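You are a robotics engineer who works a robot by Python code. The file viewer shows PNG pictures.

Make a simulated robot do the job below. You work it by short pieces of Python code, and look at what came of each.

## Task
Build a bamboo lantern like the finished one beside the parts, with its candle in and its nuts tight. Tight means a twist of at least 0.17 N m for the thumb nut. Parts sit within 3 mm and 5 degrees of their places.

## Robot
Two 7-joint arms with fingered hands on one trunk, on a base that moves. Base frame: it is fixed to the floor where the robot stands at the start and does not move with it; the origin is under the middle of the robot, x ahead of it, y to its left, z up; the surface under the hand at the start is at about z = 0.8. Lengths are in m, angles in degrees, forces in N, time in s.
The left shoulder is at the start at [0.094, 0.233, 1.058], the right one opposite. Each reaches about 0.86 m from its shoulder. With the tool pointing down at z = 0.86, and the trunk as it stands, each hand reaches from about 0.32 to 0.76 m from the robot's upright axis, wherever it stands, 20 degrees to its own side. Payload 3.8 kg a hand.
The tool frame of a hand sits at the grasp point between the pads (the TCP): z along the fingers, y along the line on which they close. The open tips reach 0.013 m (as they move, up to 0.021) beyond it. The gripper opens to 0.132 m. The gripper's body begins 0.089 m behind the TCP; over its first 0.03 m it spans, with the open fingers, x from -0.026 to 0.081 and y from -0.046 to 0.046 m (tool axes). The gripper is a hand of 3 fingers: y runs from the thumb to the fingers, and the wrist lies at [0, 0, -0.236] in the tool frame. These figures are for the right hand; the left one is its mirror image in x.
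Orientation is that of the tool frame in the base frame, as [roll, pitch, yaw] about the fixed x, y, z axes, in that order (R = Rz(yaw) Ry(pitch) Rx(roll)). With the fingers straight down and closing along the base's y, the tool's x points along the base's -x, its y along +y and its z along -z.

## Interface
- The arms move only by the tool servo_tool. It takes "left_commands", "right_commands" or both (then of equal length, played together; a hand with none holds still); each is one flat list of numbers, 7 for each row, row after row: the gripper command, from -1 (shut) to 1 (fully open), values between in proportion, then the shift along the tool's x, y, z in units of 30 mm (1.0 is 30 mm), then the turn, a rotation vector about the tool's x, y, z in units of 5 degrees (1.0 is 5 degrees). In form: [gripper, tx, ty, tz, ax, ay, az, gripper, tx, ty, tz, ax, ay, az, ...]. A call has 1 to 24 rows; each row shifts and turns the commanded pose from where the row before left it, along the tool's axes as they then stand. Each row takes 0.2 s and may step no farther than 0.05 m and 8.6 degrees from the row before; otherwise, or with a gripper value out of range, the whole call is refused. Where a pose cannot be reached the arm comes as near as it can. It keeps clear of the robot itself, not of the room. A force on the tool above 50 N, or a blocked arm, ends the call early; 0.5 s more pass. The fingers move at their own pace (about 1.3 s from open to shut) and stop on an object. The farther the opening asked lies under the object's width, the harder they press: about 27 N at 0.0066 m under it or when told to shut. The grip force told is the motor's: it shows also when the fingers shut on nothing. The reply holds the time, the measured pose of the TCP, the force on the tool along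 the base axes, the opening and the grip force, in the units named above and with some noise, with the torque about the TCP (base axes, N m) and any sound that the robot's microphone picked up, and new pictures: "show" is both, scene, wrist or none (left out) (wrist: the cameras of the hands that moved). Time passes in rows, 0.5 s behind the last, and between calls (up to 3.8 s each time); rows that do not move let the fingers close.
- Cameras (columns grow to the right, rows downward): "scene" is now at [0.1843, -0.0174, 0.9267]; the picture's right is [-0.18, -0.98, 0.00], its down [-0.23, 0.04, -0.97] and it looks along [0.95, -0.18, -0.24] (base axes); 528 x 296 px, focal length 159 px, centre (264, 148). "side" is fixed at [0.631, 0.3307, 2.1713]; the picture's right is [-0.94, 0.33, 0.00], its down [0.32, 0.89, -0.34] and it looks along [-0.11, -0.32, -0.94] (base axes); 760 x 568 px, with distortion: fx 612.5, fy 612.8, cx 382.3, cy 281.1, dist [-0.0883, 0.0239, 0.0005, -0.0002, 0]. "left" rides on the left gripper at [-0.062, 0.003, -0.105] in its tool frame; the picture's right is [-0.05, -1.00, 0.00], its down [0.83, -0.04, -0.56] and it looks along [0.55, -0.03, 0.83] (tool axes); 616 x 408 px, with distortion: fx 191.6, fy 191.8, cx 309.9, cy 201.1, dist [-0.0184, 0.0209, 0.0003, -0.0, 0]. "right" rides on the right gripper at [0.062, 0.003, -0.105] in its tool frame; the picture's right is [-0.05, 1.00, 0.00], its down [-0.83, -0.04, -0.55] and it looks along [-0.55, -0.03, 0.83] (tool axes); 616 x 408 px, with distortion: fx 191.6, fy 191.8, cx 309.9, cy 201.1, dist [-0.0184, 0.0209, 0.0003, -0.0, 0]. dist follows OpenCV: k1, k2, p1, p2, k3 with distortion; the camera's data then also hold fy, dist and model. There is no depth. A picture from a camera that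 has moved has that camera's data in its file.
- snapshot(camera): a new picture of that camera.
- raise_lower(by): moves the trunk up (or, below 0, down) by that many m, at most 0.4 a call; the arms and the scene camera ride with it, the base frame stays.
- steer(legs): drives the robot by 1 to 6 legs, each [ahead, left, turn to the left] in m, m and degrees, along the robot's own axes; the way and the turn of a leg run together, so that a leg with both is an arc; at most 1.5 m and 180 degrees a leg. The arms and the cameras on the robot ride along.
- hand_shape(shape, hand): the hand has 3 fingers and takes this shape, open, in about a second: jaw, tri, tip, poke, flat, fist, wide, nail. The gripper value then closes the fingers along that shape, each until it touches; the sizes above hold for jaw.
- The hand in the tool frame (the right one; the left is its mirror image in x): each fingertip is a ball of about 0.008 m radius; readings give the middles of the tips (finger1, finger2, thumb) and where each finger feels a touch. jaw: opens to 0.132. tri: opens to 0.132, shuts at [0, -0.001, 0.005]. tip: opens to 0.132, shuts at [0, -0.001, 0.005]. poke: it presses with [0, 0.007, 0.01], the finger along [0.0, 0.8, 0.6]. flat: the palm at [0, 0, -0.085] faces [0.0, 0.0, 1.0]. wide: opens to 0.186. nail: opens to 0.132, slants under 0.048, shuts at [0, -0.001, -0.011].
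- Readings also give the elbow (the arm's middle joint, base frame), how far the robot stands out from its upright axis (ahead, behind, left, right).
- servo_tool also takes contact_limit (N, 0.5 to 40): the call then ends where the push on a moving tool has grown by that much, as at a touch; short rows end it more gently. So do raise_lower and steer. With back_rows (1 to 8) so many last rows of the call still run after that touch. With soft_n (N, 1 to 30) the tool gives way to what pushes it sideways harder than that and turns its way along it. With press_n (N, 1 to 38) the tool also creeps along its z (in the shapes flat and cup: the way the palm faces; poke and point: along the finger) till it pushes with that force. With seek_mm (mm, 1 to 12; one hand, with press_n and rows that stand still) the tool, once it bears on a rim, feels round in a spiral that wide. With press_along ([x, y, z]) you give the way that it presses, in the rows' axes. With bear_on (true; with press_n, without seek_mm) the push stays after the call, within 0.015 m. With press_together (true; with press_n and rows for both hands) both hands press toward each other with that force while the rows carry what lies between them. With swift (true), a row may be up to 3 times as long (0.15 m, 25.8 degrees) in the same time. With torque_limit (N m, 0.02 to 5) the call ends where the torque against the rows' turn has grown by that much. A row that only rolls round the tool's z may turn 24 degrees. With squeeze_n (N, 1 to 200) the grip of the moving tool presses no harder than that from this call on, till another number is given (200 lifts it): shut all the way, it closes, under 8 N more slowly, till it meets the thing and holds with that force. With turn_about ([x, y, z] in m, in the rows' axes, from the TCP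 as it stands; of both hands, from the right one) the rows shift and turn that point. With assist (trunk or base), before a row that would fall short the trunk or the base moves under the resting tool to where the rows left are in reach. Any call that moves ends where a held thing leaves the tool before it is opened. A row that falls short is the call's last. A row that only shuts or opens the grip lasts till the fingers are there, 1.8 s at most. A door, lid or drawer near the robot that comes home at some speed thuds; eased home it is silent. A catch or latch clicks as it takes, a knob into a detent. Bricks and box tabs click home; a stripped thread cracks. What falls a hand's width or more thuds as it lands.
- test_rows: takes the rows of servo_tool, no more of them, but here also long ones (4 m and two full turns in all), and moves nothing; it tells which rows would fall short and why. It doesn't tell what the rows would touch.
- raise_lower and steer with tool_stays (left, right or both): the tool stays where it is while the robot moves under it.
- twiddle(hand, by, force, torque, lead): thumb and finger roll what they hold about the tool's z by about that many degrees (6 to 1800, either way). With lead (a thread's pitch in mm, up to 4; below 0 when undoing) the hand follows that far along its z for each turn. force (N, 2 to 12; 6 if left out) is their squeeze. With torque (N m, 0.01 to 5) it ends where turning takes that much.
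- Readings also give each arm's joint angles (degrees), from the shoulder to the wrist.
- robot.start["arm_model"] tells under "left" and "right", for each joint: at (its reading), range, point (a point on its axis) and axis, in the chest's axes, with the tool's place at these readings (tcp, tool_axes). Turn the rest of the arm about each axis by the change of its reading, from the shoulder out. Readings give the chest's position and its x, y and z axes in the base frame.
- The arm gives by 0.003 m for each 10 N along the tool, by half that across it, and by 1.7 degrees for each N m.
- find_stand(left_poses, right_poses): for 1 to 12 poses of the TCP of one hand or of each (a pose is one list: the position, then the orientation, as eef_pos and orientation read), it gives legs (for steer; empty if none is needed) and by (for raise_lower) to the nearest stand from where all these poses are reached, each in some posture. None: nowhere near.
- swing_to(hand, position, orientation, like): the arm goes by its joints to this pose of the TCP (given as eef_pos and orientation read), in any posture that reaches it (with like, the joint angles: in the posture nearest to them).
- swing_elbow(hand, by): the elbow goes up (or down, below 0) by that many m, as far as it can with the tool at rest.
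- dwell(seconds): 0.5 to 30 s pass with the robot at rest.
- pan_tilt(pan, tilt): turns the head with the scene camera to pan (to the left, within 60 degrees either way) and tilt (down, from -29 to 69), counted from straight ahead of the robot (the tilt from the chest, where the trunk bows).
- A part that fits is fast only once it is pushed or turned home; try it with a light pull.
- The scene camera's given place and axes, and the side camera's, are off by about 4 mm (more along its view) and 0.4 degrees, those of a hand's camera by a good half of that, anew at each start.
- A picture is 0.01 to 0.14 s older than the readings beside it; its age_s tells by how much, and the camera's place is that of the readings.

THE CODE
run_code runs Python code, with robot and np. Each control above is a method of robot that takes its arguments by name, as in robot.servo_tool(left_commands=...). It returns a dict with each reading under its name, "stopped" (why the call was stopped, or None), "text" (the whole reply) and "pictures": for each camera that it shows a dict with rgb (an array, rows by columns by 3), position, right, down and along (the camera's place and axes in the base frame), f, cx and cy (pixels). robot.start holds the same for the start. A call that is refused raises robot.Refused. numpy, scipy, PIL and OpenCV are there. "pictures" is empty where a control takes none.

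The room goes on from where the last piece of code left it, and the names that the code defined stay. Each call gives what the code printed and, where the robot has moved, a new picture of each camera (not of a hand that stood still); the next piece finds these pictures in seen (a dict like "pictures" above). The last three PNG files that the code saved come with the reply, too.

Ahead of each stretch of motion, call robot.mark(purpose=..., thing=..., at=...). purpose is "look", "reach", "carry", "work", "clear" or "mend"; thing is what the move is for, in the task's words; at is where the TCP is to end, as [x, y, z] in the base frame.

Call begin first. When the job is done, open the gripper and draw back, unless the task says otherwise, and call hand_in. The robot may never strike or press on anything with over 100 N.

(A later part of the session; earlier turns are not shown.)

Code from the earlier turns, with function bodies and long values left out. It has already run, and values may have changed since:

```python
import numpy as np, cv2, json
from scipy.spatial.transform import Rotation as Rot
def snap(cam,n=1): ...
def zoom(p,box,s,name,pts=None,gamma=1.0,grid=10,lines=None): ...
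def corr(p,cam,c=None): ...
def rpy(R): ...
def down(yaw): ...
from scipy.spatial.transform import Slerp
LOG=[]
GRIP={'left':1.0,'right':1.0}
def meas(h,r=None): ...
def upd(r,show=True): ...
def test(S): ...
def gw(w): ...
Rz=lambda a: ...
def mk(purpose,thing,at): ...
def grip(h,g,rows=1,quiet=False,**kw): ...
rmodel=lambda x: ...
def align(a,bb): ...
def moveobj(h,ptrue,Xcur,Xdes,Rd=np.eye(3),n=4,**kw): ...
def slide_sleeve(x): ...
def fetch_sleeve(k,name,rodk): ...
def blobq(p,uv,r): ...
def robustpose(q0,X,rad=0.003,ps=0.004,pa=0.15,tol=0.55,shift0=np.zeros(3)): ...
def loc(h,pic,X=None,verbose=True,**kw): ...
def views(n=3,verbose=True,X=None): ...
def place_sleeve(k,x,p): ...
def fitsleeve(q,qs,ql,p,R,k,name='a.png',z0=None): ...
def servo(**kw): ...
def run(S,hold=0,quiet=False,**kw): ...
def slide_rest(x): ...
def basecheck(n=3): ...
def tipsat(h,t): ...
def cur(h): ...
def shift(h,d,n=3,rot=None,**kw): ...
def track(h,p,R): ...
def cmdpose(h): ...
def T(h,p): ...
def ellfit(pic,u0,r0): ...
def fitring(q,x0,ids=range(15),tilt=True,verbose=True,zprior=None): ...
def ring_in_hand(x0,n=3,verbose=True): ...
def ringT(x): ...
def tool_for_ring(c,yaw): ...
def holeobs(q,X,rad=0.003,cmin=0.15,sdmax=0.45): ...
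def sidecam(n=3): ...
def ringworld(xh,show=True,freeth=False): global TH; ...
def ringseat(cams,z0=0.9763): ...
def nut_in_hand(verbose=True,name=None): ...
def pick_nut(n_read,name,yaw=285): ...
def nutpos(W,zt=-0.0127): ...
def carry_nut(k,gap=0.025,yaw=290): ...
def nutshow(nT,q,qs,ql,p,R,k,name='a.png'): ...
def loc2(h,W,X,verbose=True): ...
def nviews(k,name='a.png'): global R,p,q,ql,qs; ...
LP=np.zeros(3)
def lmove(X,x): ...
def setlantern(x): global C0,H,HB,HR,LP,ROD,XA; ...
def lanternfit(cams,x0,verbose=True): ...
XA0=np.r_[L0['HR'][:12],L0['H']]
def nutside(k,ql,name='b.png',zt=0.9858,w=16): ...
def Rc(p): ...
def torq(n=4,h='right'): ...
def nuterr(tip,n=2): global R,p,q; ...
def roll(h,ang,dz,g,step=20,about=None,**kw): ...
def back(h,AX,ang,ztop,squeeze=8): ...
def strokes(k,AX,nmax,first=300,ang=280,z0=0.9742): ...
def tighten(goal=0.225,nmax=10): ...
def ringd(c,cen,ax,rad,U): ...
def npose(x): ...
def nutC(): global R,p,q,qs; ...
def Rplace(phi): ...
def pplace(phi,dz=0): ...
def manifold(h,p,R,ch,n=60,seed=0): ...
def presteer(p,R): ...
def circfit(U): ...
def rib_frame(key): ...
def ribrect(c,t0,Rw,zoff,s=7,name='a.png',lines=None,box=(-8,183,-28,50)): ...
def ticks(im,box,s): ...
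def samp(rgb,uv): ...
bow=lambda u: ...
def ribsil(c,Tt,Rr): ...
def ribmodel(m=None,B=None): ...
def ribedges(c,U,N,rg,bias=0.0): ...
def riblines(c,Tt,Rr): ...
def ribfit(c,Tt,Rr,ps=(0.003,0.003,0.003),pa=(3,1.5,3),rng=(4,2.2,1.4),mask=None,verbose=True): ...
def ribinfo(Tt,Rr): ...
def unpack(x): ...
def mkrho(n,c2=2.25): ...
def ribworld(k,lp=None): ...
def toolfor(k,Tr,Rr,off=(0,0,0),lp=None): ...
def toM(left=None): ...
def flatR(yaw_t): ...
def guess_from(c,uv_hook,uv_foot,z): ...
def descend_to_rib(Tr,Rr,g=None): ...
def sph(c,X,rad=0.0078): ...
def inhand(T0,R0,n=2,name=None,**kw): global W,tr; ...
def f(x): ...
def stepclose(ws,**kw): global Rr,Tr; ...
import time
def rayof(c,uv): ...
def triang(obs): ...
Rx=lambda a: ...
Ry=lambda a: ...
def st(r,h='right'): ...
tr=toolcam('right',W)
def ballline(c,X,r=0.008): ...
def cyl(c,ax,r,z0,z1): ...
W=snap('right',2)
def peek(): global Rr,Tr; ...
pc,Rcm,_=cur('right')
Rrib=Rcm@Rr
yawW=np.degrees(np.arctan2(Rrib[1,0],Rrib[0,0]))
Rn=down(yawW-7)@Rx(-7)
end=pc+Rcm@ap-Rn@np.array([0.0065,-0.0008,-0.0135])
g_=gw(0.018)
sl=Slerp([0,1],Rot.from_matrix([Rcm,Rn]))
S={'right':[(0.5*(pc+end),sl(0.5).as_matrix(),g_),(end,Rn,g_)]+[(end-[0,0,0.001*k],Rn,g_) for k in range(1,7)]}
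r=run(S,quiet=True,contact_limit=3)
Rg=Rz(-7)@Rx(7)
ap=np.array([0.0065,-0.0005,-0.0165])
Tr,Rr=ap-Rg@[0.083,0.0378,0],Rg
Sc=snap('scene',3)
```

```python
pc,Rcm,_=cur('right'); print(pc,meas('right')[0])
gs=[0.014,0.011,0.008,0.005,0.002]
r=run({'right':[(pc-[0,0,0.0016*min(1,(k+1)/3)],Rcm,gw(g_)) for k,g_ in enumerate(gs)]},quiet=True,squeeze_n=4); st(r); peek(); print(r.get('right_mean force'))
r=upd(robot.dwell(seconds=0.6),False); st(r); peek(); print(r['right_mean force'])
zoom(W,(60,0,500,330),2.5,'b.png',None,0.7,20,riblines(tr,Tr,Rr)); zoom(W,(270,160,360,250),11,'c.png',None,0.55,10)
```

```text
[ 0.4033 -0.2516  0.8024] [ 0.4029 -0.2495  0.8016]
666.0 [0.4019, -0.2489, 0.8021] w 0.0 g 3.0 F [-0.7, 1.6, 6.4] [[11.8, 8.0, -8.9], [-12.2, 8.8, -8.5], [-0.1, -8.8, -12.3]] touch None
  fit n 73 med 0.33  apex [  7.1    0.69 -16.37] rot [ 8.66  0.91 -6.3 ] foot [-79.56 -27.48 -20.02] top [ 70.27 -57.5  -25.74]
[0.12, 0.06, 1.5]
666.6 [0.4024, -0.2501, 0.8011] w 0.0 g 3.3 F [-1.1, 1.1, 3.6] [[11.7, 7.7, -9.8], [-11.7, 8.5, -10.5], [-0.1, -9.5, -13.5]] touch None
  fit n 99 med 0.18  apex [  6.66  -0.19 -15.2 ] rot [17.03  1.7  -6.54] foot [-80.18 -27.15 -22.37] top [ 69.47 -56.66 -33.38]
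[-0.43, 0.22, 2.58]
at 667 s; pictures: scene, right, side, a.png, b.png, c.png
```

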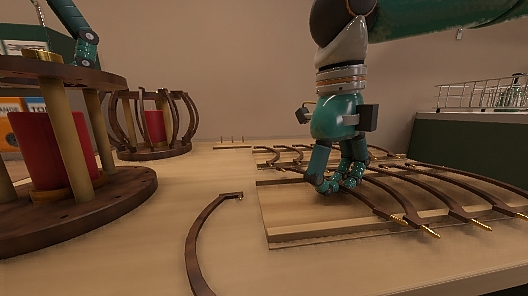

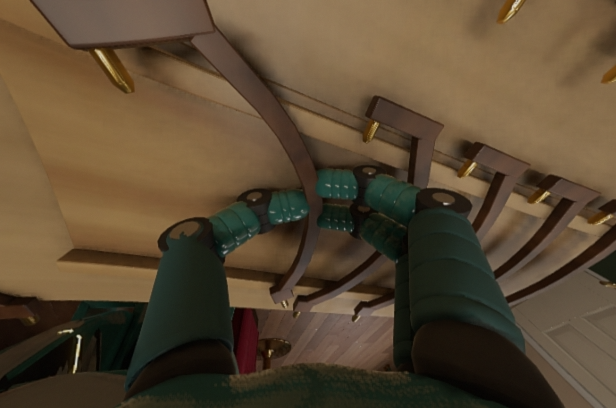

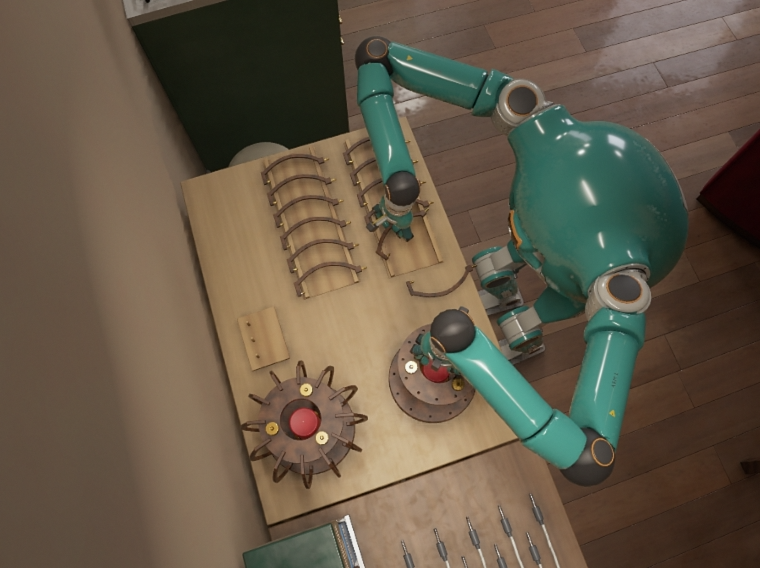

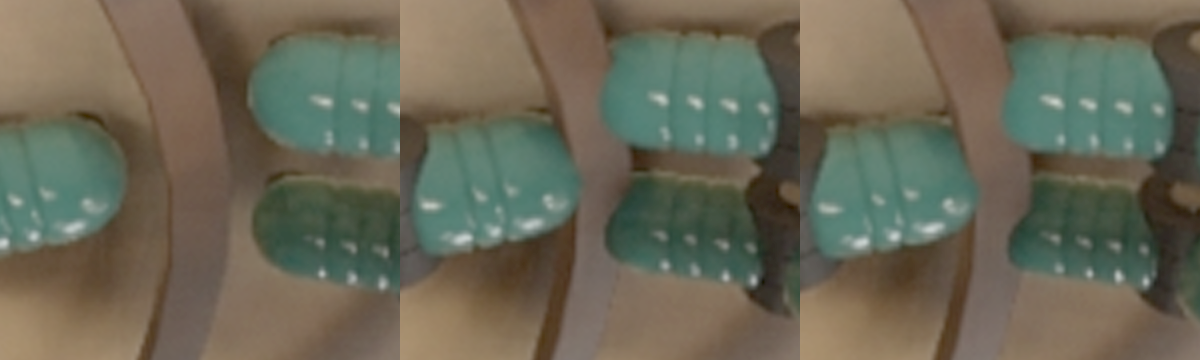

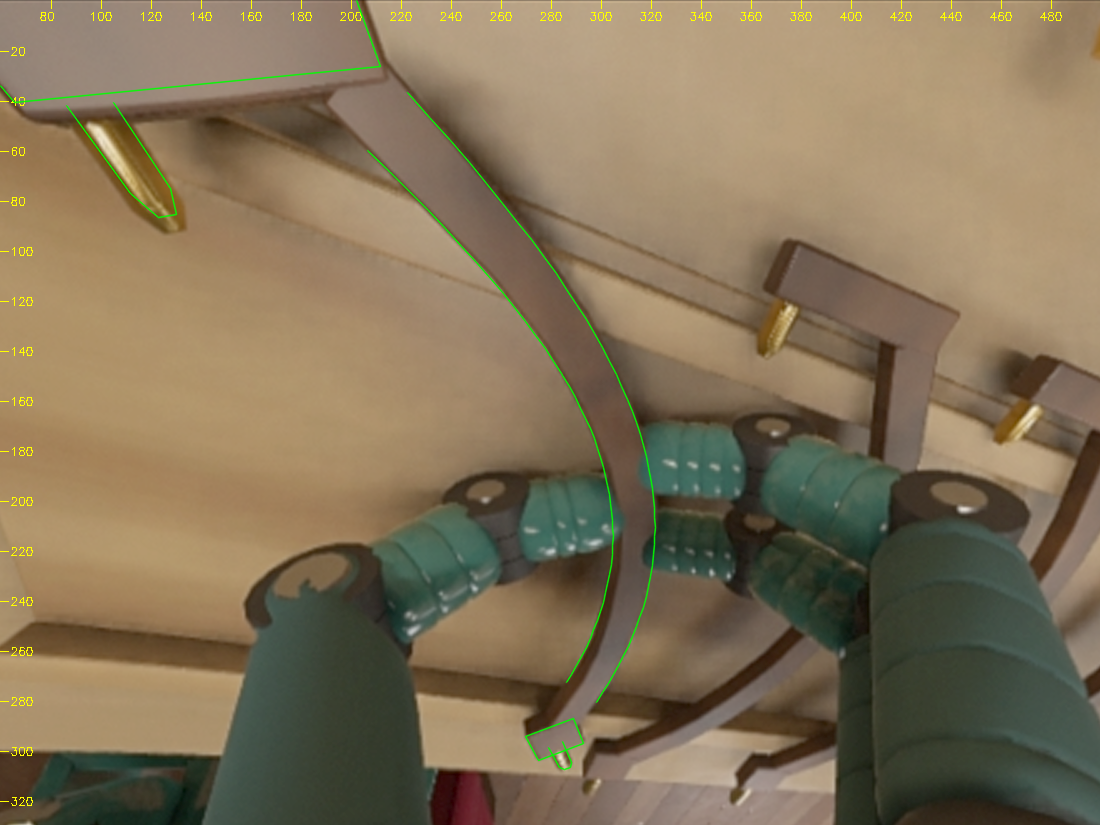

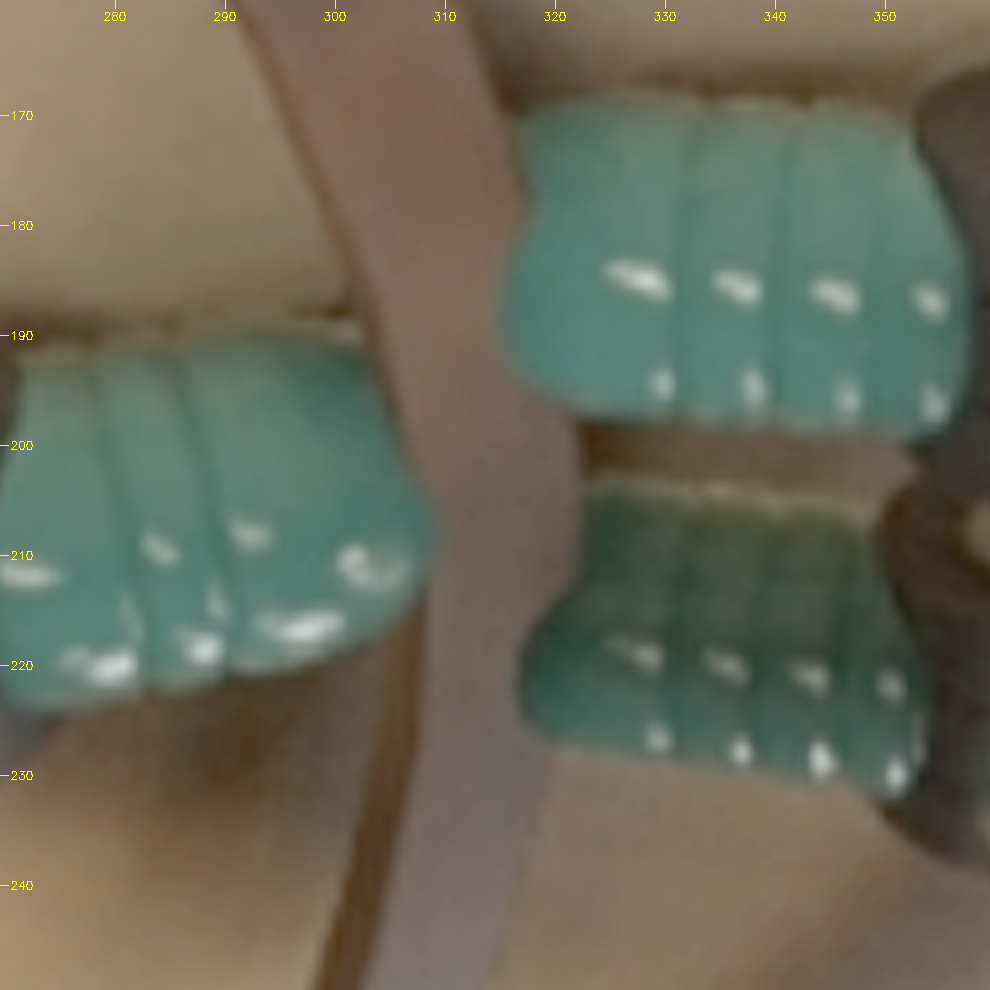

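```python
mk('reach','lantern',meas('left')[0])
t0=time.time(); r=grip('left',gw(0.041),1,quiet=True); print('wall',round(time.time()-t0,2)); st(r,'left'); st(r)
for i in range(3):
    t0=time.time(); r=upd(robot.dwell(seconds=0.5),False); print('wall',round(time.time()-t0,2),r['left_mean force'],r['right_mean force']); st(r,'left'); st(r)
peek(); zoom(W,(60,0,500,330),2.5,'b.png',None,0.7,20,riblines(tr,Tr,Rr))
```

```text
wall 3.8
667.2 [0.4431, 0.1319, 0.9777] w 0.04 g 0.1 F [-0.8, 0.8, 2.9] [[-11.7, 27.5, 4.2], [11.3, 28.1, 4.9], [0.5, -30.3, 3.9]] touch None
667.2 [0.4023, -0.2503, 0.801] w 0.0 g 3.6 F [0.0, 0.4, 3.0] [[11.7, 7.7, -9.8], [-11.7, 8.5, -10.5], [-0.3, -9.2, -12.3]] touch [None, None, [0.0, -9.8, -3.9]]
wall 3.48 [-0.55, 0.55, 2.01] [-0.44, -0.2, 2.31]
667.7 [0.4431, 0.1319, 0.9777] w 0.0405 g 0.0 F [-0.2, 0.2, 0.9] [[-12.2, 27.8, 5.7], [11.3, 28.1, 4.9], [0.5, -30.3, 3.9]] touch None
667.7 [0.4023, -0.2502, 0.801] w 0.0 g 4.5 F [0.1, -0.7, 0.4] [[11.7, 7.7, -9.8], [-11.5, 7.0, -10.3], [-0.3, -9.2, -12.3]] touch [[10.8, 4.4, -11.0], [-10.6, 2.7, -11.1], [0.4, -5.6, -9.1]]
wall 2.64 [-0.14, -0.16, 2.72] [-0.28, -0.33, 2.01]
668.2 [0.443, 0.1319, 0.9776] w 0.0405 g 0.1 F [-0.1, 0.5, 4.2] [[-12.2, 27.8, 5.7], [11.3, 28.1, 4.9], [0.5, -30.3, 3.9]] touch None
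668.2 [0.4023, -0.2502, 0.8011] w 0.0 g 4.1 F [0.5, -0.1, 4.0] [[11.7, 7.7, -9.8], [-11.5, 7.0, -10.3], [-0.3, -9.2, -12.3]] touch [None, None, [0.4, -9.9, -3.4]]
wall 3.27 [-0.49, 0.43, 2.69] [-0.19, -0.04, 1.85]
668.8 [0.443, 0.132, 0.9776] w 0.0405 g 0.1 F [0.0, 0.5, 0.2] [[-12.2, 27.8, 5.7], [11.3, 28.1, 4.9], [0.5, -30.3, 3.9]] touch None
668.8 [0.4022, -0.2502, 0.8011] w 0.0 g 4.1 F [-0.1, 0.4, 0.0] [[11.7, 7.7, -9.8], [-11.5, 7.0, -10.3], [-0.3, -9.2, -12.3]] touch [[11.1, 4.2, -10.5], [-10.4, 3.2, -10.9], [-0.1, -4.6, -9.3]]
  fit n 93 med 0.17  apex [  5.32   0.22 -15.31] rot [17.22  2.33 -3.87] foot [-80.17 -30.79 -22.28] top [ 70.66 -53.14 -33.96]
at 669 s; pictures: scene, left, side, a.png, b.png
```

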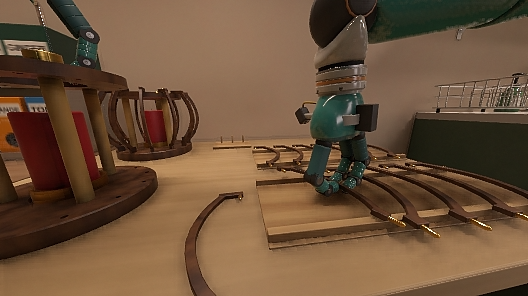

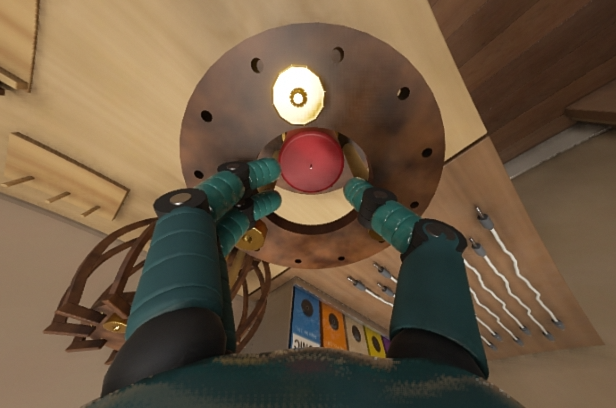

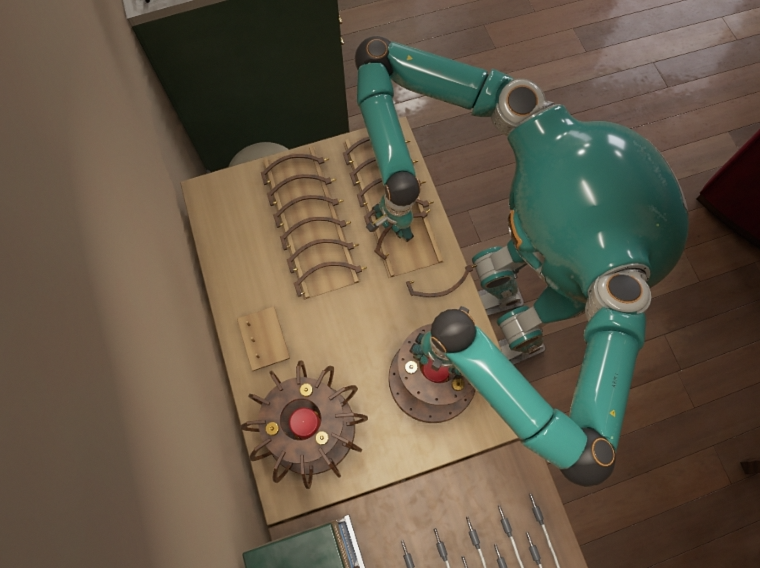

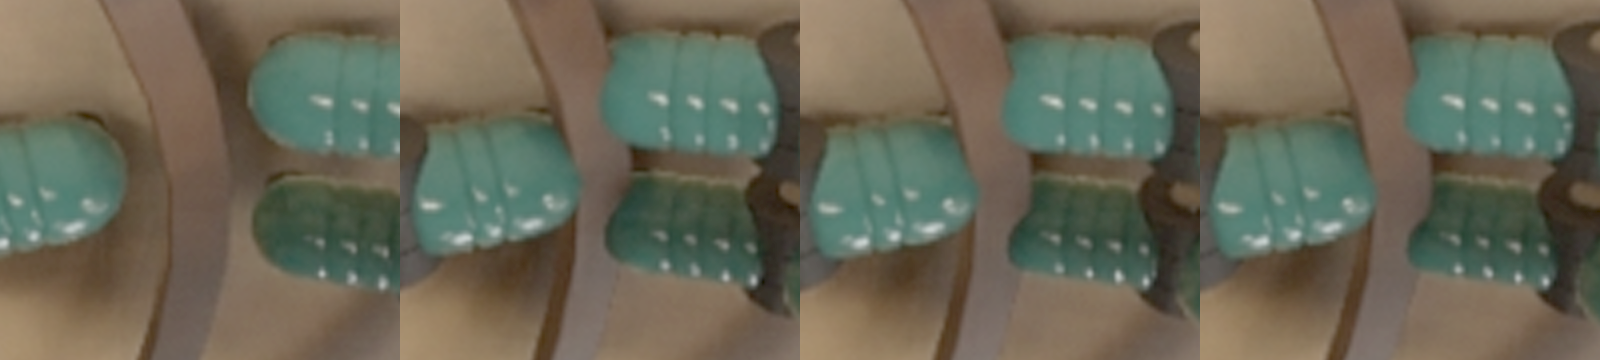

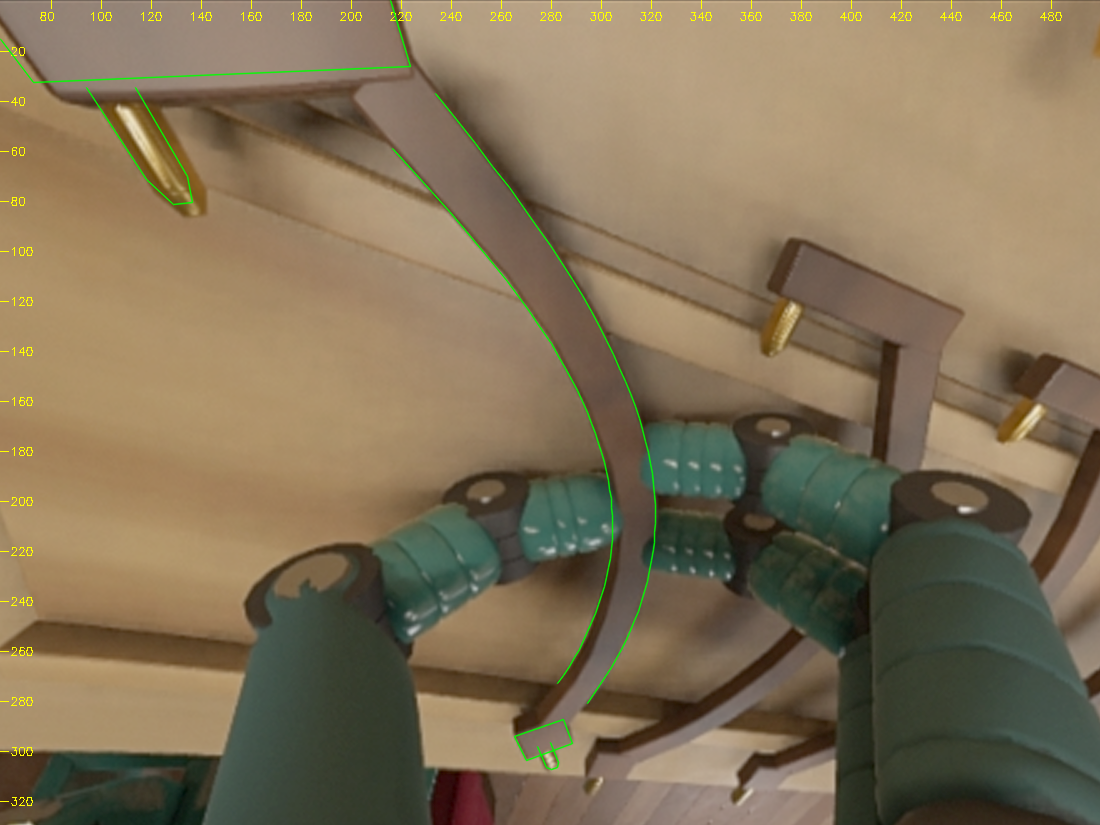

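```python
for i,r in enumerate(LOG):
    if 'left_ft_force' in r and r.get('clock',0)>470:
        f=lambda k:(None if r.get(k) is None else r[k][2])
        nt=lambda k:('-' if r.get(k) is None else ''.join('x' if (x is not None and not isinstance(x,str)) else '.' for x in r[k]))
        print(i,r['clock'],'L',r['left_eef_pos'][2],r['left_gripper_width'],f('left_ft_force'),f('left_mean force'),nt('left_touch'),' R',f('right_ft_force'),f('right_mean force'),nt('right_touch'),r['right_finger_force'])
```

```text
156 475.3 L 0.8385 0.0004 12.7 12.04 x..  R 0.0 1.37 xxx 7.8
157 479.5 L 0.8385 0.0004 12.5 12.32 x..  R -0.1 0.58 xxx 8.0
158 484.2 L 0.8385 0.0004 12.5 12.29 x..  R 0.5 0.02 - 0.1
159 485.5 L 0.8385 0.0004 11.6 None x..  R 0.3 None - 0.0
160 487.5 L 0.8385 0.0004 11.5 12.12 x..  R 0.3 0.05 xxx 7.6
161 488.4 L 0.8385 0.0004 12.1 11.67 x..  R 3.3 1.02 xxx 8.4
162 492.0 L 0.8384 0.0004 10.9 None x..  R 0.3 None xxx 8.1
163 496.8 L 0.8384 0.0004 12.2 11.88 x..  R -0.7 0.17 - 0.1
164 500.1 L 0.8387 0.0004 11.0 None x..  R 0.5 None - 0.1
165 501.4 L 0.8387 0.0004 11.3 11.24 x..  R 1.0 0.4 xxx 5.6
166 505.0 L 0.8387 0.0004 12.0 None x..  R 3.0 None xxx 7.9
167 506.6 L 0.8386 0.0004 12.7 12.9 x..  R -0.8 1.3 - 0.0
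168 510.0 L 0.8389 0.0004 11.1 None x..  R -0.3 None - 0.1
169 511.0 L 0.8385 0.0004 12.2 11.47 x..  R 0.0 0.1 xxx 5.3
170 514.5 L 0.8387 0.0004 12.5 None x..  R 2.5 None xxx 8.2
171 516.5 L 0.8387 0.0004 12.2 11.99 x..  R 0.0 0.88 - 0.1
172 519.8 L 0.8387 0.0004 11.8 None x..  R 0.4 None - 0.0
173 520.8 L 0.8385 0.0004 12.0 11.82 x..  R 0.1 0.11 xxx 4.3
174 524.4 L 0.8391 0.0004 12.7 None x..  R 2.0 None xxx 8.4
175 526.2 L 0.8392 0.0004 10.2 11.53 x..  R 0.3 0.95 - 0.1
176 529.6 L 0.8382 0.0004 12.6 None x..  R 0.5 None - 0.1
177 530.5 L 0.8383 0.0004 12.9 12.25 x..  R 0.0 -0.06 xxx 7.7
178 534.1 L 0.8394 0.0004 13.1 None x..  R 2.8 None xxx 8.4
179 538.6 L 0.8394 0.0004 12.4 12.35 x..  R 0.6 0.59 - 0.0
180 541.8 L 0.8394 0.0004 12.0 None x..  R 0.0 None - 0.0
181 542.7 L 0.8392 0.0004 11.1 11.95 x..  R 0.2 0.65 xxx 16.0
182 544.9 L 0.8392 0.0004 10.6 None x..  R -0.5 None xxx 16.4
183 549.4 L 0.8392 0.0004 11.9 None x..  R 0.1 None xxx 20.0
184 550.9 L 0.8391 0.0004 12.5 None x..  R 0.7 None xxx 19.8
185 553.1 L 0.8384 0.0004 13.0 None x..  R 0.7 None xxx 20.0
186 554.7 L 0.8382 0.0004 12.3 None x..  R -0.2 None xxx 19.9
187 556.4 L 0.8385 0.0004 10.1 None x..  R 0.6 None xxx 19.9
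188 558.2 L 0.839 0.0004 11.6 None x..  R 0.1 None xxx 20.2
189 559.9 L 0.839 0.0004 13.2 None x..  R -0.5 None xxx 20.1
190 568.0 L 0.8392 0.0004 12.1 12.62 x..  R -0.1 0.12 - 0.1
191 572.6 L 1.0361 0.0004 0.0 None -  R -0.1 None - 0.2
192 574.1 L 1.036 0.0004 1.4 None -  R 1.0 None - 0.0
193 576.1 L 1.0357 0.0004 0.5 None -  R -0.9 None - 0.1
194 583.6 L 0.9824 0.0196 0.4 -0.14 -  R 0.4 -0.2 - 0.0
195 585.4 L 0.9763 0.0196 0.3 None -  R -0.6 None - 0.1
196 586.9 L 0.9762 0.0295 0.3 0.13 -  R -0.1 0.13 xxx 19.9
197 588.0 L 0.9767 0.0357 0.7 None -  R 0.6 None - 19.9
198 590.2 L 0.9765 0.0353 0.1 1.21 -  R -0.7 -0.11 - 0.1
199 592.3 L 0.9766 0.0353 0.3 None -  R 0.1 None - 0.0
200 592.6 L 0.9766 0.0353 1.3 None -  R -0.4 None - 0.0
201 594.3 L 0.9765 0.0353 1.9 1.02 -  R 4.9 0.7 - 6.5
202 595.8 L 0.9766 0.0353 1.6 1.24 -  R 0.2 1.46 - 0.1
203 597.3 L 0.9766 0.0353 1.1 1.19 -  R 0.1 0.07 - 0.1
204 598.1 L 0.9766 0.0353 1.0 0.78 -  R 0.4 -0.2 - 0.1
205 598.6 L 0.9766 0.0353 0.0 1.02 -  R 0.4 -0.38 - 0.0
206 599.5 L 0.9766 0.0353 0.2 None -  R 0.4 None - 0.1
207 600.7 L 0.9764 0.0353 1.5 0.9 -  R 5.0 0.85 - 5.2
208 601.7 L 0.9765 0.0353 1.1 1.06 -  R 2.7 2.33 - 3.0
209 602.7 L 0.9765 0.0353 1.9 0.93 -  R 7.8 2.43 - 4.1
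210 608.2 L 0.9767 0.0353 1.3 1.18 -  R 0.5 -0.34 - 0.1
211 609.8 L 0.9767 0.0353 0.2 None -  R 0.9 None - 0.1
212 610.9 L 0.9767 0.0353 1.4 0.42 -  R -0.3 -0.15 - 0.0
213 611.6 L 0.9767 0.0353 0.9 0.42 -  R -1.8 0.11 - 0.1
214 612.4 L 0.9767 0.0353 0.1 0.07 -  R -0.3 0.12 - 0.1
215 614.1 L 0.9766 0.0353 0.5 0.38 -  R 1.9 1.13 - 1.2
216 615.3 L 0.9767 0.0353 0.8 None -  R 0.3 None - 0.0
217 617.4 L 0.9767 0.0353 -0.9 None -  R -0.2 None - 0.0
218 618.7 L 0.9767 0.0353 0.1 None -  R 1.4 None ..x 0.0
219 620.5 L 0.9766 0.0353 0.2 0.07 -  R 4.7 2.73 .x. 4.9
220 621.4 L 0.9767 0.0353 0.2 None -  R 0.8 None x.x 4.6
221 623.2 L 0.9767 0.0353 0.5 None -  R 0.1 None - 0.0
222 624.5 L 0.9767 0.0353 0.1 None -  R -0.2 None - 0.1
223 626.1 L 0.9766 0.0353 0.0 0.37 -  R 8.1 1.18 - 3.5
224 627.1 L 0.9767 0.0353 0.2 0.16 -  R 1.6 1.65 - 1.2
225 628.1 L 0.9767 0.0353 0.4 None -  R -1.0 None - 0.1
226 629.1 L 0.9767 0.0353 1.5 None -  R -0.6 None - 0.0
227 630.4 L 0.9766 0.0353 0.3 0.19 -  R 3.3 0.75 - 1.8
228 631.4 L 0.9766 0.0353 1.0 0.14 -  R 5.3 2.14 - 2.2
229 632.1 L 0.9766 0.0353 0.5 None -  R 3.8 None - 2.4
230 633.7 L 0.9767 0.0353 0.9 -0.04 -  R 5.6 2.88 - 1.9
231 635.2 L 0.9767 0.0353 0.8 None -  R 0.4 None - 0.0
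232 637.3 L 0.9767 0.0353 0.6 None -  R 0.0 None - 0.1
233 639.1 L 0.9767 0.0353 0.7 0.61 -  R 1.5 -0.03 - 1.4
234 640.1 L 0.9767 0.0353 0.5 0.1 -  R 0.8 0.49 - 1.4
235 641.1 L 0.9767 0.0353 0.8 0.25 -  R 0.1 0.54 - 1.3
236 641.8 L 0.9767 0.0353 0.4 None -  R 0.5 None - 2.1
237 642.8 L 0.9767 0.0353 0.6 0.24 -  R -0.9 0.2 - 1.6
238 644.0 L 0.9767 0.0353 1.2 0.52 -  R -0.6 0.08 - 0.0
239 646.6 L 0.9767 0.0353 0.7 0.44 -  R -0.4 0.46 - 3.3
240 647.3 L 0.9766 0.0353 0.8 0.4 -  R 0.1 1.76 - 3.3
241 649.0 L 0.9767 0.0353 0.7 None -  R 0.0 None - 0.1
242 649.9 L 0.9767 0.0353 0.0 None -  R -0.4 None - 0.0
243 652.0 L 0.9767 0.0353 0.6 None -  R -0.3 None - 0.1
244 654.0 L 0.9767 0.0353 1.4 None -  R -0.3 None - 0.1
245 657.3 L 0.9767 0.0353 1.2 0.49 -  R 2.0 0.02 - 3.4
246 658.0 L 0.9766 0.0353 0.2 0.42 -  R 1.9 1.55 - 4.1
247 658.9 L 0.9767 0.0353 0.9 None -  R -0.3 None ..x 3.9
248 660.8 L 0.9767 0.0353 0.8 0.75 -  R -0.5 0.18 - 0.0
249 663.0 L 0.9766 0.0353 0.6 None -  R 0.8 None ..x 0.1
250 666.0 L 0.9766 0.0353 0.5 0.26 -  R 6.4 1.5 - 3.0
251 666.6 L 0.9766 0.0353 1.0 0.2 -  R 3.6 2.58 - 3.3
252 667.2 L 0.9777 0.04 2.9 1.38 -  R 3.0 1.46 ..x 3.6
253 667.7 L 0.9777 0.0405 0.9 2.01 -  R 0.4 2.31 xxx 4.5
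254 668.2 L 0.9776 0.0405 4.2 2.72 -  R 4.0 2.01 ..x 4.1
255 668.8 L 0.9776 0.0405 0.2 2.69 -  R 0.0 1.85 xxx 4.1
at 669 s; pictures: none, as the robot has not moved
```

```python
pc,Rcm,_=cur('right'); mk('mend','second rib',pc+[0,0,0.003])
r=run({'right':[(pc+[0,0,0.0015],Rcm,gw(0.008)),(pc+[0,0,0.003],Rcm,gw(0.014)),(pc+[0,0,0.003],Rcm,gw(0.018)),(pc+[0,0,0.003],Rcm,gw(0.018))]},quiet=True); st(r); print(r['left_ft_force'])
for i in range(7):
    t0=time.time(); r=upd(robot.dwell(seconds=0.5),False); print('wall',round(time.time()-t0,2),r['clock'],'L',r['left_ft_force'],r['left_mean force'],r.get('left_touch'),'R',r['right_ft_force'],r['right_mean force'],r.get('right_touch'))
Rg=Rz(-4)@Rx(7); ap=np.array([0.005,0.000,-0.014]); 
Tr,Rr=inhand(ap-Rg@[0.083,0.0378,0],Rg,2,None,pa=(4,2,5),rng=(14,10,6,4,2.2,1.4),ps=(0.006,0.006,0.003))
print(lanternfit([(corr(snap('side',3),'side'),XA0)],LP),LP)
```

```text
670.0 [0.403, -0.2502, 0.8029] w 0.0159 g 0.0 F [0.3, -0.2, -0.2] [[12.4, 17.3, -10.2], [-12.1, 16.5, -9.2], [-0.4, -17.5, -12.1]] touch None
[-0.8, 0.2, 3.2]
wall 1.35 670.5 L [0.0, -0.6, 1.2] [-1.05, 0.47, 3.04] None R [0.4, -0.2, -0.2] [-0.12, 0.26, 0.31] None
wall 1.36 671.0 L [-0.8, 0.7, 4.4] [-0.83, 0.2, 2.74] None R [-0.1, 0.6, 0.7] [-0.23, 0.4, -0.14] None
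wall 1.7 671.5 L [-0.6, -0.4, 1.5] [-0.62, -0.13, 3.16] None R [-0.1, 0.1, -0.2] [-0.02, -0.07, 0.0] None
wall 1.15 672.0 L [-1.1, 1.0, 4.1] [-0.38, 0.12, 3.06] None R [-0.7, 0.2, 0.9] [-0.19, 0.03, -0.33] None
wall 1.16 672.6 L [-1.1, 0.9, 1.7] [-0.19, 0.17, 2.55] None R [-0.4, 0.2, -0.5] [-0.17, -0.31, -0.25] None
wall 1.23 673.1 L [-1.0, -0.3, 4.1] [-0.25, 0.27, 3.06] None R [-0.4, 0.1, -0.6] [-0.05, -0.12, 0.23] None
wall 1.19 673.6 L [-0.9, 0.9, 1.4] [-0.61, 0.32, 2.51] None R [0.3, -0.7, -0.1] [-0.11, 0.51, 0.02] None
  fit n 133 med 0.30  apex [  5.32  -0.48 -14.49] rot [ 6.7   0.37 -5.1 ] foot [-80.72 -30.54 -17.92] top [ 69.74 -57.65 -21.29]
lantern [-22.07  17.12 -11.62] [13] med res 0.11
[-22.0651  17.1217 -11.6171] [-22.0777  17.3    -11.5281]
at 674 s; pictures: scene, right, side
```

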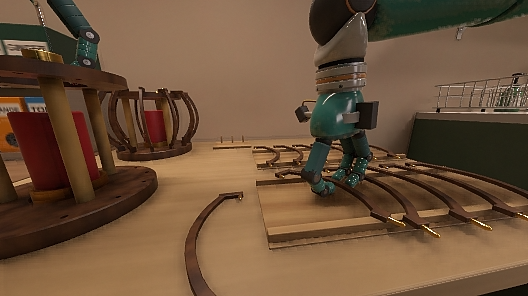

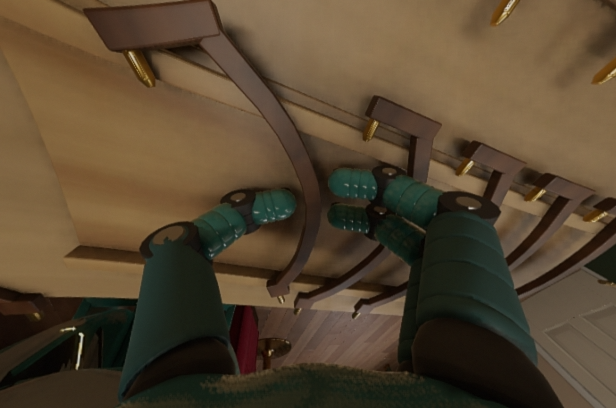

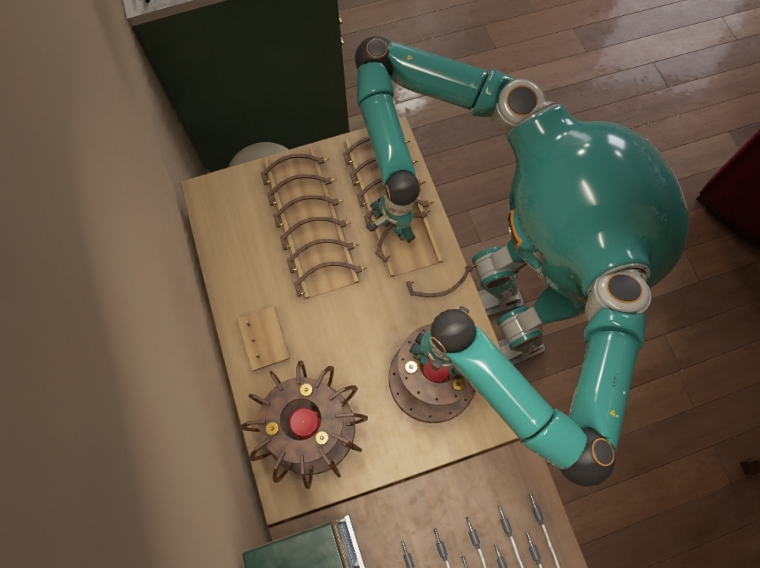

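```python
for d in (0.6,0.6,0.6,0.6,0.7,0.7,0.7,0.55,0.55,0.55,0.55,0.52,0.52,0.52,1.0,1.0):
    r=upd(robot.dwell(seconds=d),False); print(d,r['clock'],'L',r['left_ft_force'][2],r['left_mean force'][2],r['left_torque'],'R',r['right_ft_force'][2],r['chest position'],r['left_joint angles'])
```

```text
0.6 674.2 L 2.0 2.58 [-0.01, -0.02, 0.04] R -0.2 [0.0485, -0.0798, 1.0554] [119.7, 79.6, -63.6, 115.7, -69.4, 100.9, -162.6]
0.6 674.8 L 1.6 2.7 [-0.03, 0.0, -0.01] R -0.4 [0.0486, -0.0798, 1.0554] [119.7, 79.6, -63.6, 115.7, -69.4, 100.9, -162.6]
0.6 675.4 L 1.7 2.74 [-0.02, -0.03, -0.01] R -0.2 [0.0486, -0.0798, 1.0554] [119.7, 79.6, -63.6, 115.7, -69.4, 100.9, -162.6]
0.6 676.0 L 0.9 2.64 [-0.05, -0.01, -0.05] R 0.4 [0.0486, -0.0798, 1.0554] [119.7, 79.6, -63.6, 115.7, -69.4, 100.9, -162.6]
0.7 676.7 L 1.1 2.82 [0.03, -0.01, 0.02] R 0.2 [0.0486, -0.0798, 1.0554] [119.7, 79.6, -63.6, 115.7, -69.4, 100.9, -162.6]
0.7 677.4 L 0.4 2.78 [-0.03, 0.0, 0.0] R -0.1 [0.0486, -0.0798, 1.0554] [119.7, 79.6, -63.6, 115.7, -69.4, 100.9, -162.6]
0.7 678.1 L 1.1 2.69 [-0.01, -0.05, -0.01] R 0.5 [0.0486, -0.0798, 1.0554] [119.7, 79.6, -63.6, 115.7, -69.4, 100.9, -162.6]
0.55 678.7 L 1.8 2.81 [-0.02, -0.04, 0.01] R 0.2 [0.0486, -0.0798, 1.0554] [119.7, 79.6, -63.6, 115.7, -69.4, 100.9, -162.6]
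0.55 679.3 L 1.8 2.41 [-0.02, -0.02, 0.01] R -0.3 [0.0486, -0.0798, 1.0554] [119.7, 79.6, -63.6, 115.7, -69.4, 100.9, -162.6]
0.55 679.9 L 1.8 2.92 [-0.02, -0.06, -0.02] R 0.0 [0.0486, -0.0798, 1.0554] [119.7, 79.6, -63.6, 115.7, -69.4, 100.9, -162.6]
0.55 680.5 L 1.3 2.72 [-0.01, -0.04, 0.02] R 0.1 [0.0486, -0.0798, 1.0554] [119.7, 79.6, -63.6, 115.7, -69.4, 100.9, -162.6]
0.52 681.0 L 3.8 2.43 [-0.12, -0.13, -0.04] R -0.3 [0.0486, -0.0798, 1.0554] [119.7, 79.6, -63.6, 115.7, -69.4, 100.9, -162.6]
0.52 681.5 L 1.5 2.78 [-0.04, -0.01, 0.08] R -0.6 [0.0486, -0.0798, 1.0554] [119.7, 79.6, -63.6, 115.7, -69.4, 100.9, -162.6]
0.52 682.0 L 4.7 2.63 [-0.1, -0.11, -0.03] R 0.0 [0.0486, -0.0798, 1.0554] [119.7, 79.6, -63.6, 115.7, -69.4, 100.9, -162.6]
1.0 683.0 L 4.9 2.84 [-0.16, -0.15, -0.01] R -0.8 [0.0486, -0.0798, 1.0554] [119.7, 79.6, -63.6, 115.7, -69.4, 100.9, -162.6]
1.0 684.0 L 5.1 2.83 [-0.12, -0.12, -0.02] R 0.0 [0.0486, -0.0798, 1.0554] [119.7, 79.6, -63.6, 115.7, -69.4, 100.9, -162.6]
at 684 s; pictures: scene, side
```

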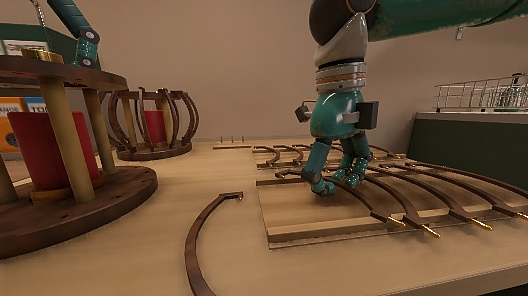

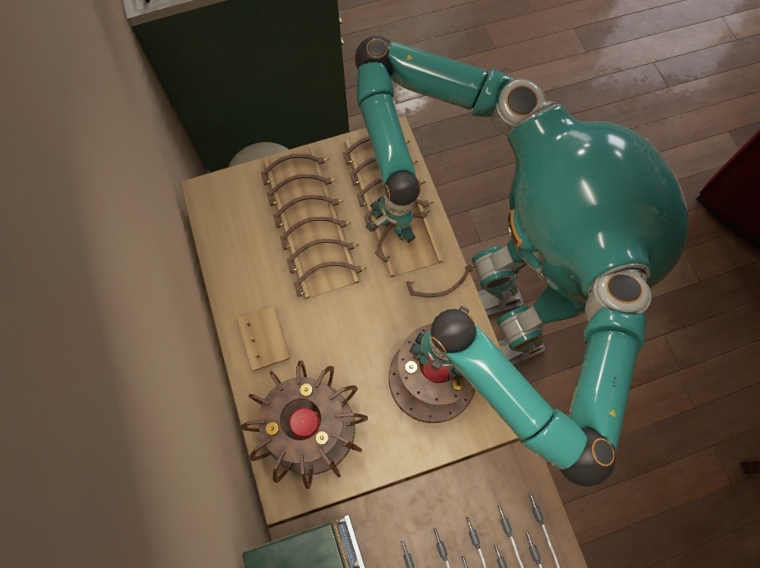

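```python
pc,Rcm,_=cur('right'); g_=GRIP['right']; mk('look','rack floor',pc-[0,0,0.003])
r=run({'right':[(pc-[0,0,0.0015],Rcm,g_),(pc-[0,0,0.003],Rcm,g_)]},quiet=True); st(r); print(r['left_ft_force'])
for i in range(4):
    t0=time.time(); r=upd(robot.dwell(seconds=0.5),False); print('wall',round(time.time()-t0,2),r['clock'],'L',r['left_ft_force'],r['left_mean force'],r.get('left_touch'),'R',r['right_ft_force'],r['right_mean force'],r.get('right_touch'))
```

```text
684.8 [0.404, -0.2497, 0.8012] w 0.0165 g 0.0 F [-0.3, 1.0, 3.6] [[12.4, 17.3, -10.2], [-12.1, 16.5, -9.2], [-0.4, -17.5, -12.1]] touch [None, None, [0.3, -19.4, -2.8]]
[-1.3, -0.4, 0.7]
wall 1.4 685.3 L [0.1, 0.1, 4.2] [-0.62, 0.18, 2.62] None R [0.3, 1.3, 2.4] [-0.3, 1.34, 3.56] [None, None, [-0.0002, -0.0184, -0.0035]]
wall 1.22 685.8 L [0.2, 0.6, 1.4] [-0.19, 0.18, 2.26] None R [-0.4, 1.0, 3.4] [-0.01, 1.45, 3.61] [None, None, [0.0007, -0.0191, -0.0035]]
wall 1.18 686.3 L [-1.3, -0.1, 3.5] [-0.76, 0.45, 2.64] None R [0.3, 1.2, 4.1] [0.08, 1.06, 3.35] [None, None, [-0.0004, -0.0183, -0.003]]
wall 1.41 686.8 L [-0.5, -0.1, 0.7] [-0.74, 0.01, 2.6] None R [1.2, 0.1, 4.8] [0.25, 0.99, 4.1] [None, None, [0.0007, -0.0194, -0.0035]]
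at 687 s; pictures: scene, side
```

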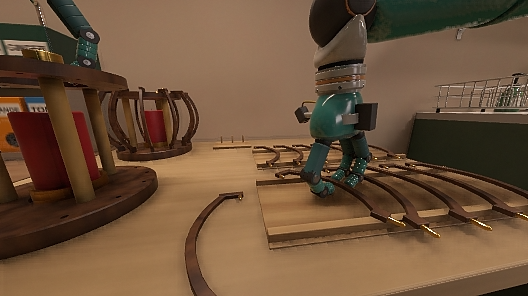

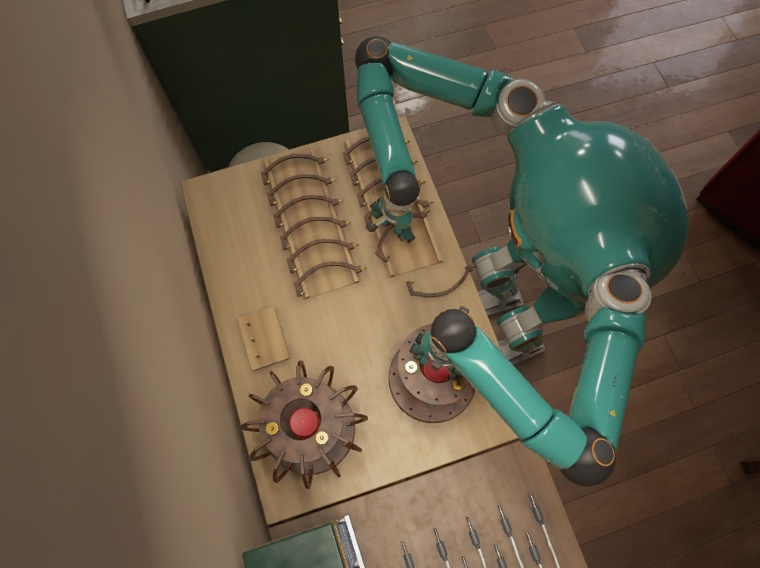

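```python
Tr,Rr=inhand(Tr-[0,0,0.002],Rr,2,None,pa=(4,2,5),rng=(8,6,4,2.2,1.4),ps=(0.006,0.006,0.003))
pc,Rcm,_=cur('right'); Rrib=Rcm@Rr; yawW=np.degrees(np.arctan2(Rrib[1,0],Rrib[0,0])); ap=Tr+Rr@[0.083,0.0378,0]+[0,0,0.0025]; A=pc+Rcm@ap
g_=gw(0.018); print(yawW,A)
def tilted(A,yawW,al,y=0.0,h=0.0,x=0.0048,dy=-4.5):
    Rn=down(yawW+dy)@Rx(al); return A+[0,0,h]-Rn@np.array([x,y,-0.0095]),Rn
mk('reach','second rib',tilted(A,yawW,20)[0])
o=down(yawW)[:,1]
seq=[tilted(A,yawW,0,0,0.002),tilted(A-0.002*o,yawW,7,0,0.003),tilted(A-0.004*o,yawW,14,0,0.004),tilted(A-0.004*o,yawW,20,0,0.004)]+[tilted(A-0.004*o,yawW,20,0,0.004-0.0015*k) for k in range(1,6)]
S={'right':[(p_,R_,g_) for p_,R_ in seq]}; test(S)
r=run(S,quiet=True,contact_limit=3); st(r); print(r['stopped'])
Rg=Rx(-20)@Rz(-4.5); ap=np.array([0.0048,0.003,-0.012]); Tr,Rr=ap-Rg@[0.083,0.0378,0],Rg
ims=[]; peek(); zoom(W,(60,0,500,330),2.5,'b.png',None,0.7,20,riblines(tr,Tr,Rr))
Sc=snap('scene',3); zoom(Sc,(275,140,425,240),7,'c.png',None,0.6,20)
```

```text
fit n 138 med 0.31  apex [  4.32  -0.37 -15.47] rot [ 6.93  0.15 -5.15] foot [-81.74 -30.33 -19.35] top [ 68.71 -57.58 -22.24]
26.587517526583405 [ 0.4066 -0.2482  0.8136]
  test: every row is in reach
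right fingertips at the last pose, as now bent (base frame): [[0.417, -0.256, 0.804], [0.395, -0.265, 0.804], [0.394, -0.231, 0.818]]
688.7 [0.399, -0.2428, 0.8087] w 0.0181 g 0.1 F [-0.5, -0.4, -0.6] [[12.1, 17.5, -10.8], [-12.3, 16.7, -10.1], [-0.4, -17.5, -12.1]] touch None
stopped in row 7 (right hand): the force on the tool changed by as much as was asked; the commanded pose now lies on the row's line, as far along as the tool got
  fit n 110 med 0.30  apex [ 7.31  3.98 -7.21] rot [-14.48  -2.12  -5.81] foot [-79.17 -24.5   -1.94] top [ 70.8  -52.34   8.99]
at 689 s; pictures: scene, right, side, a.png, b.png, c.png
```

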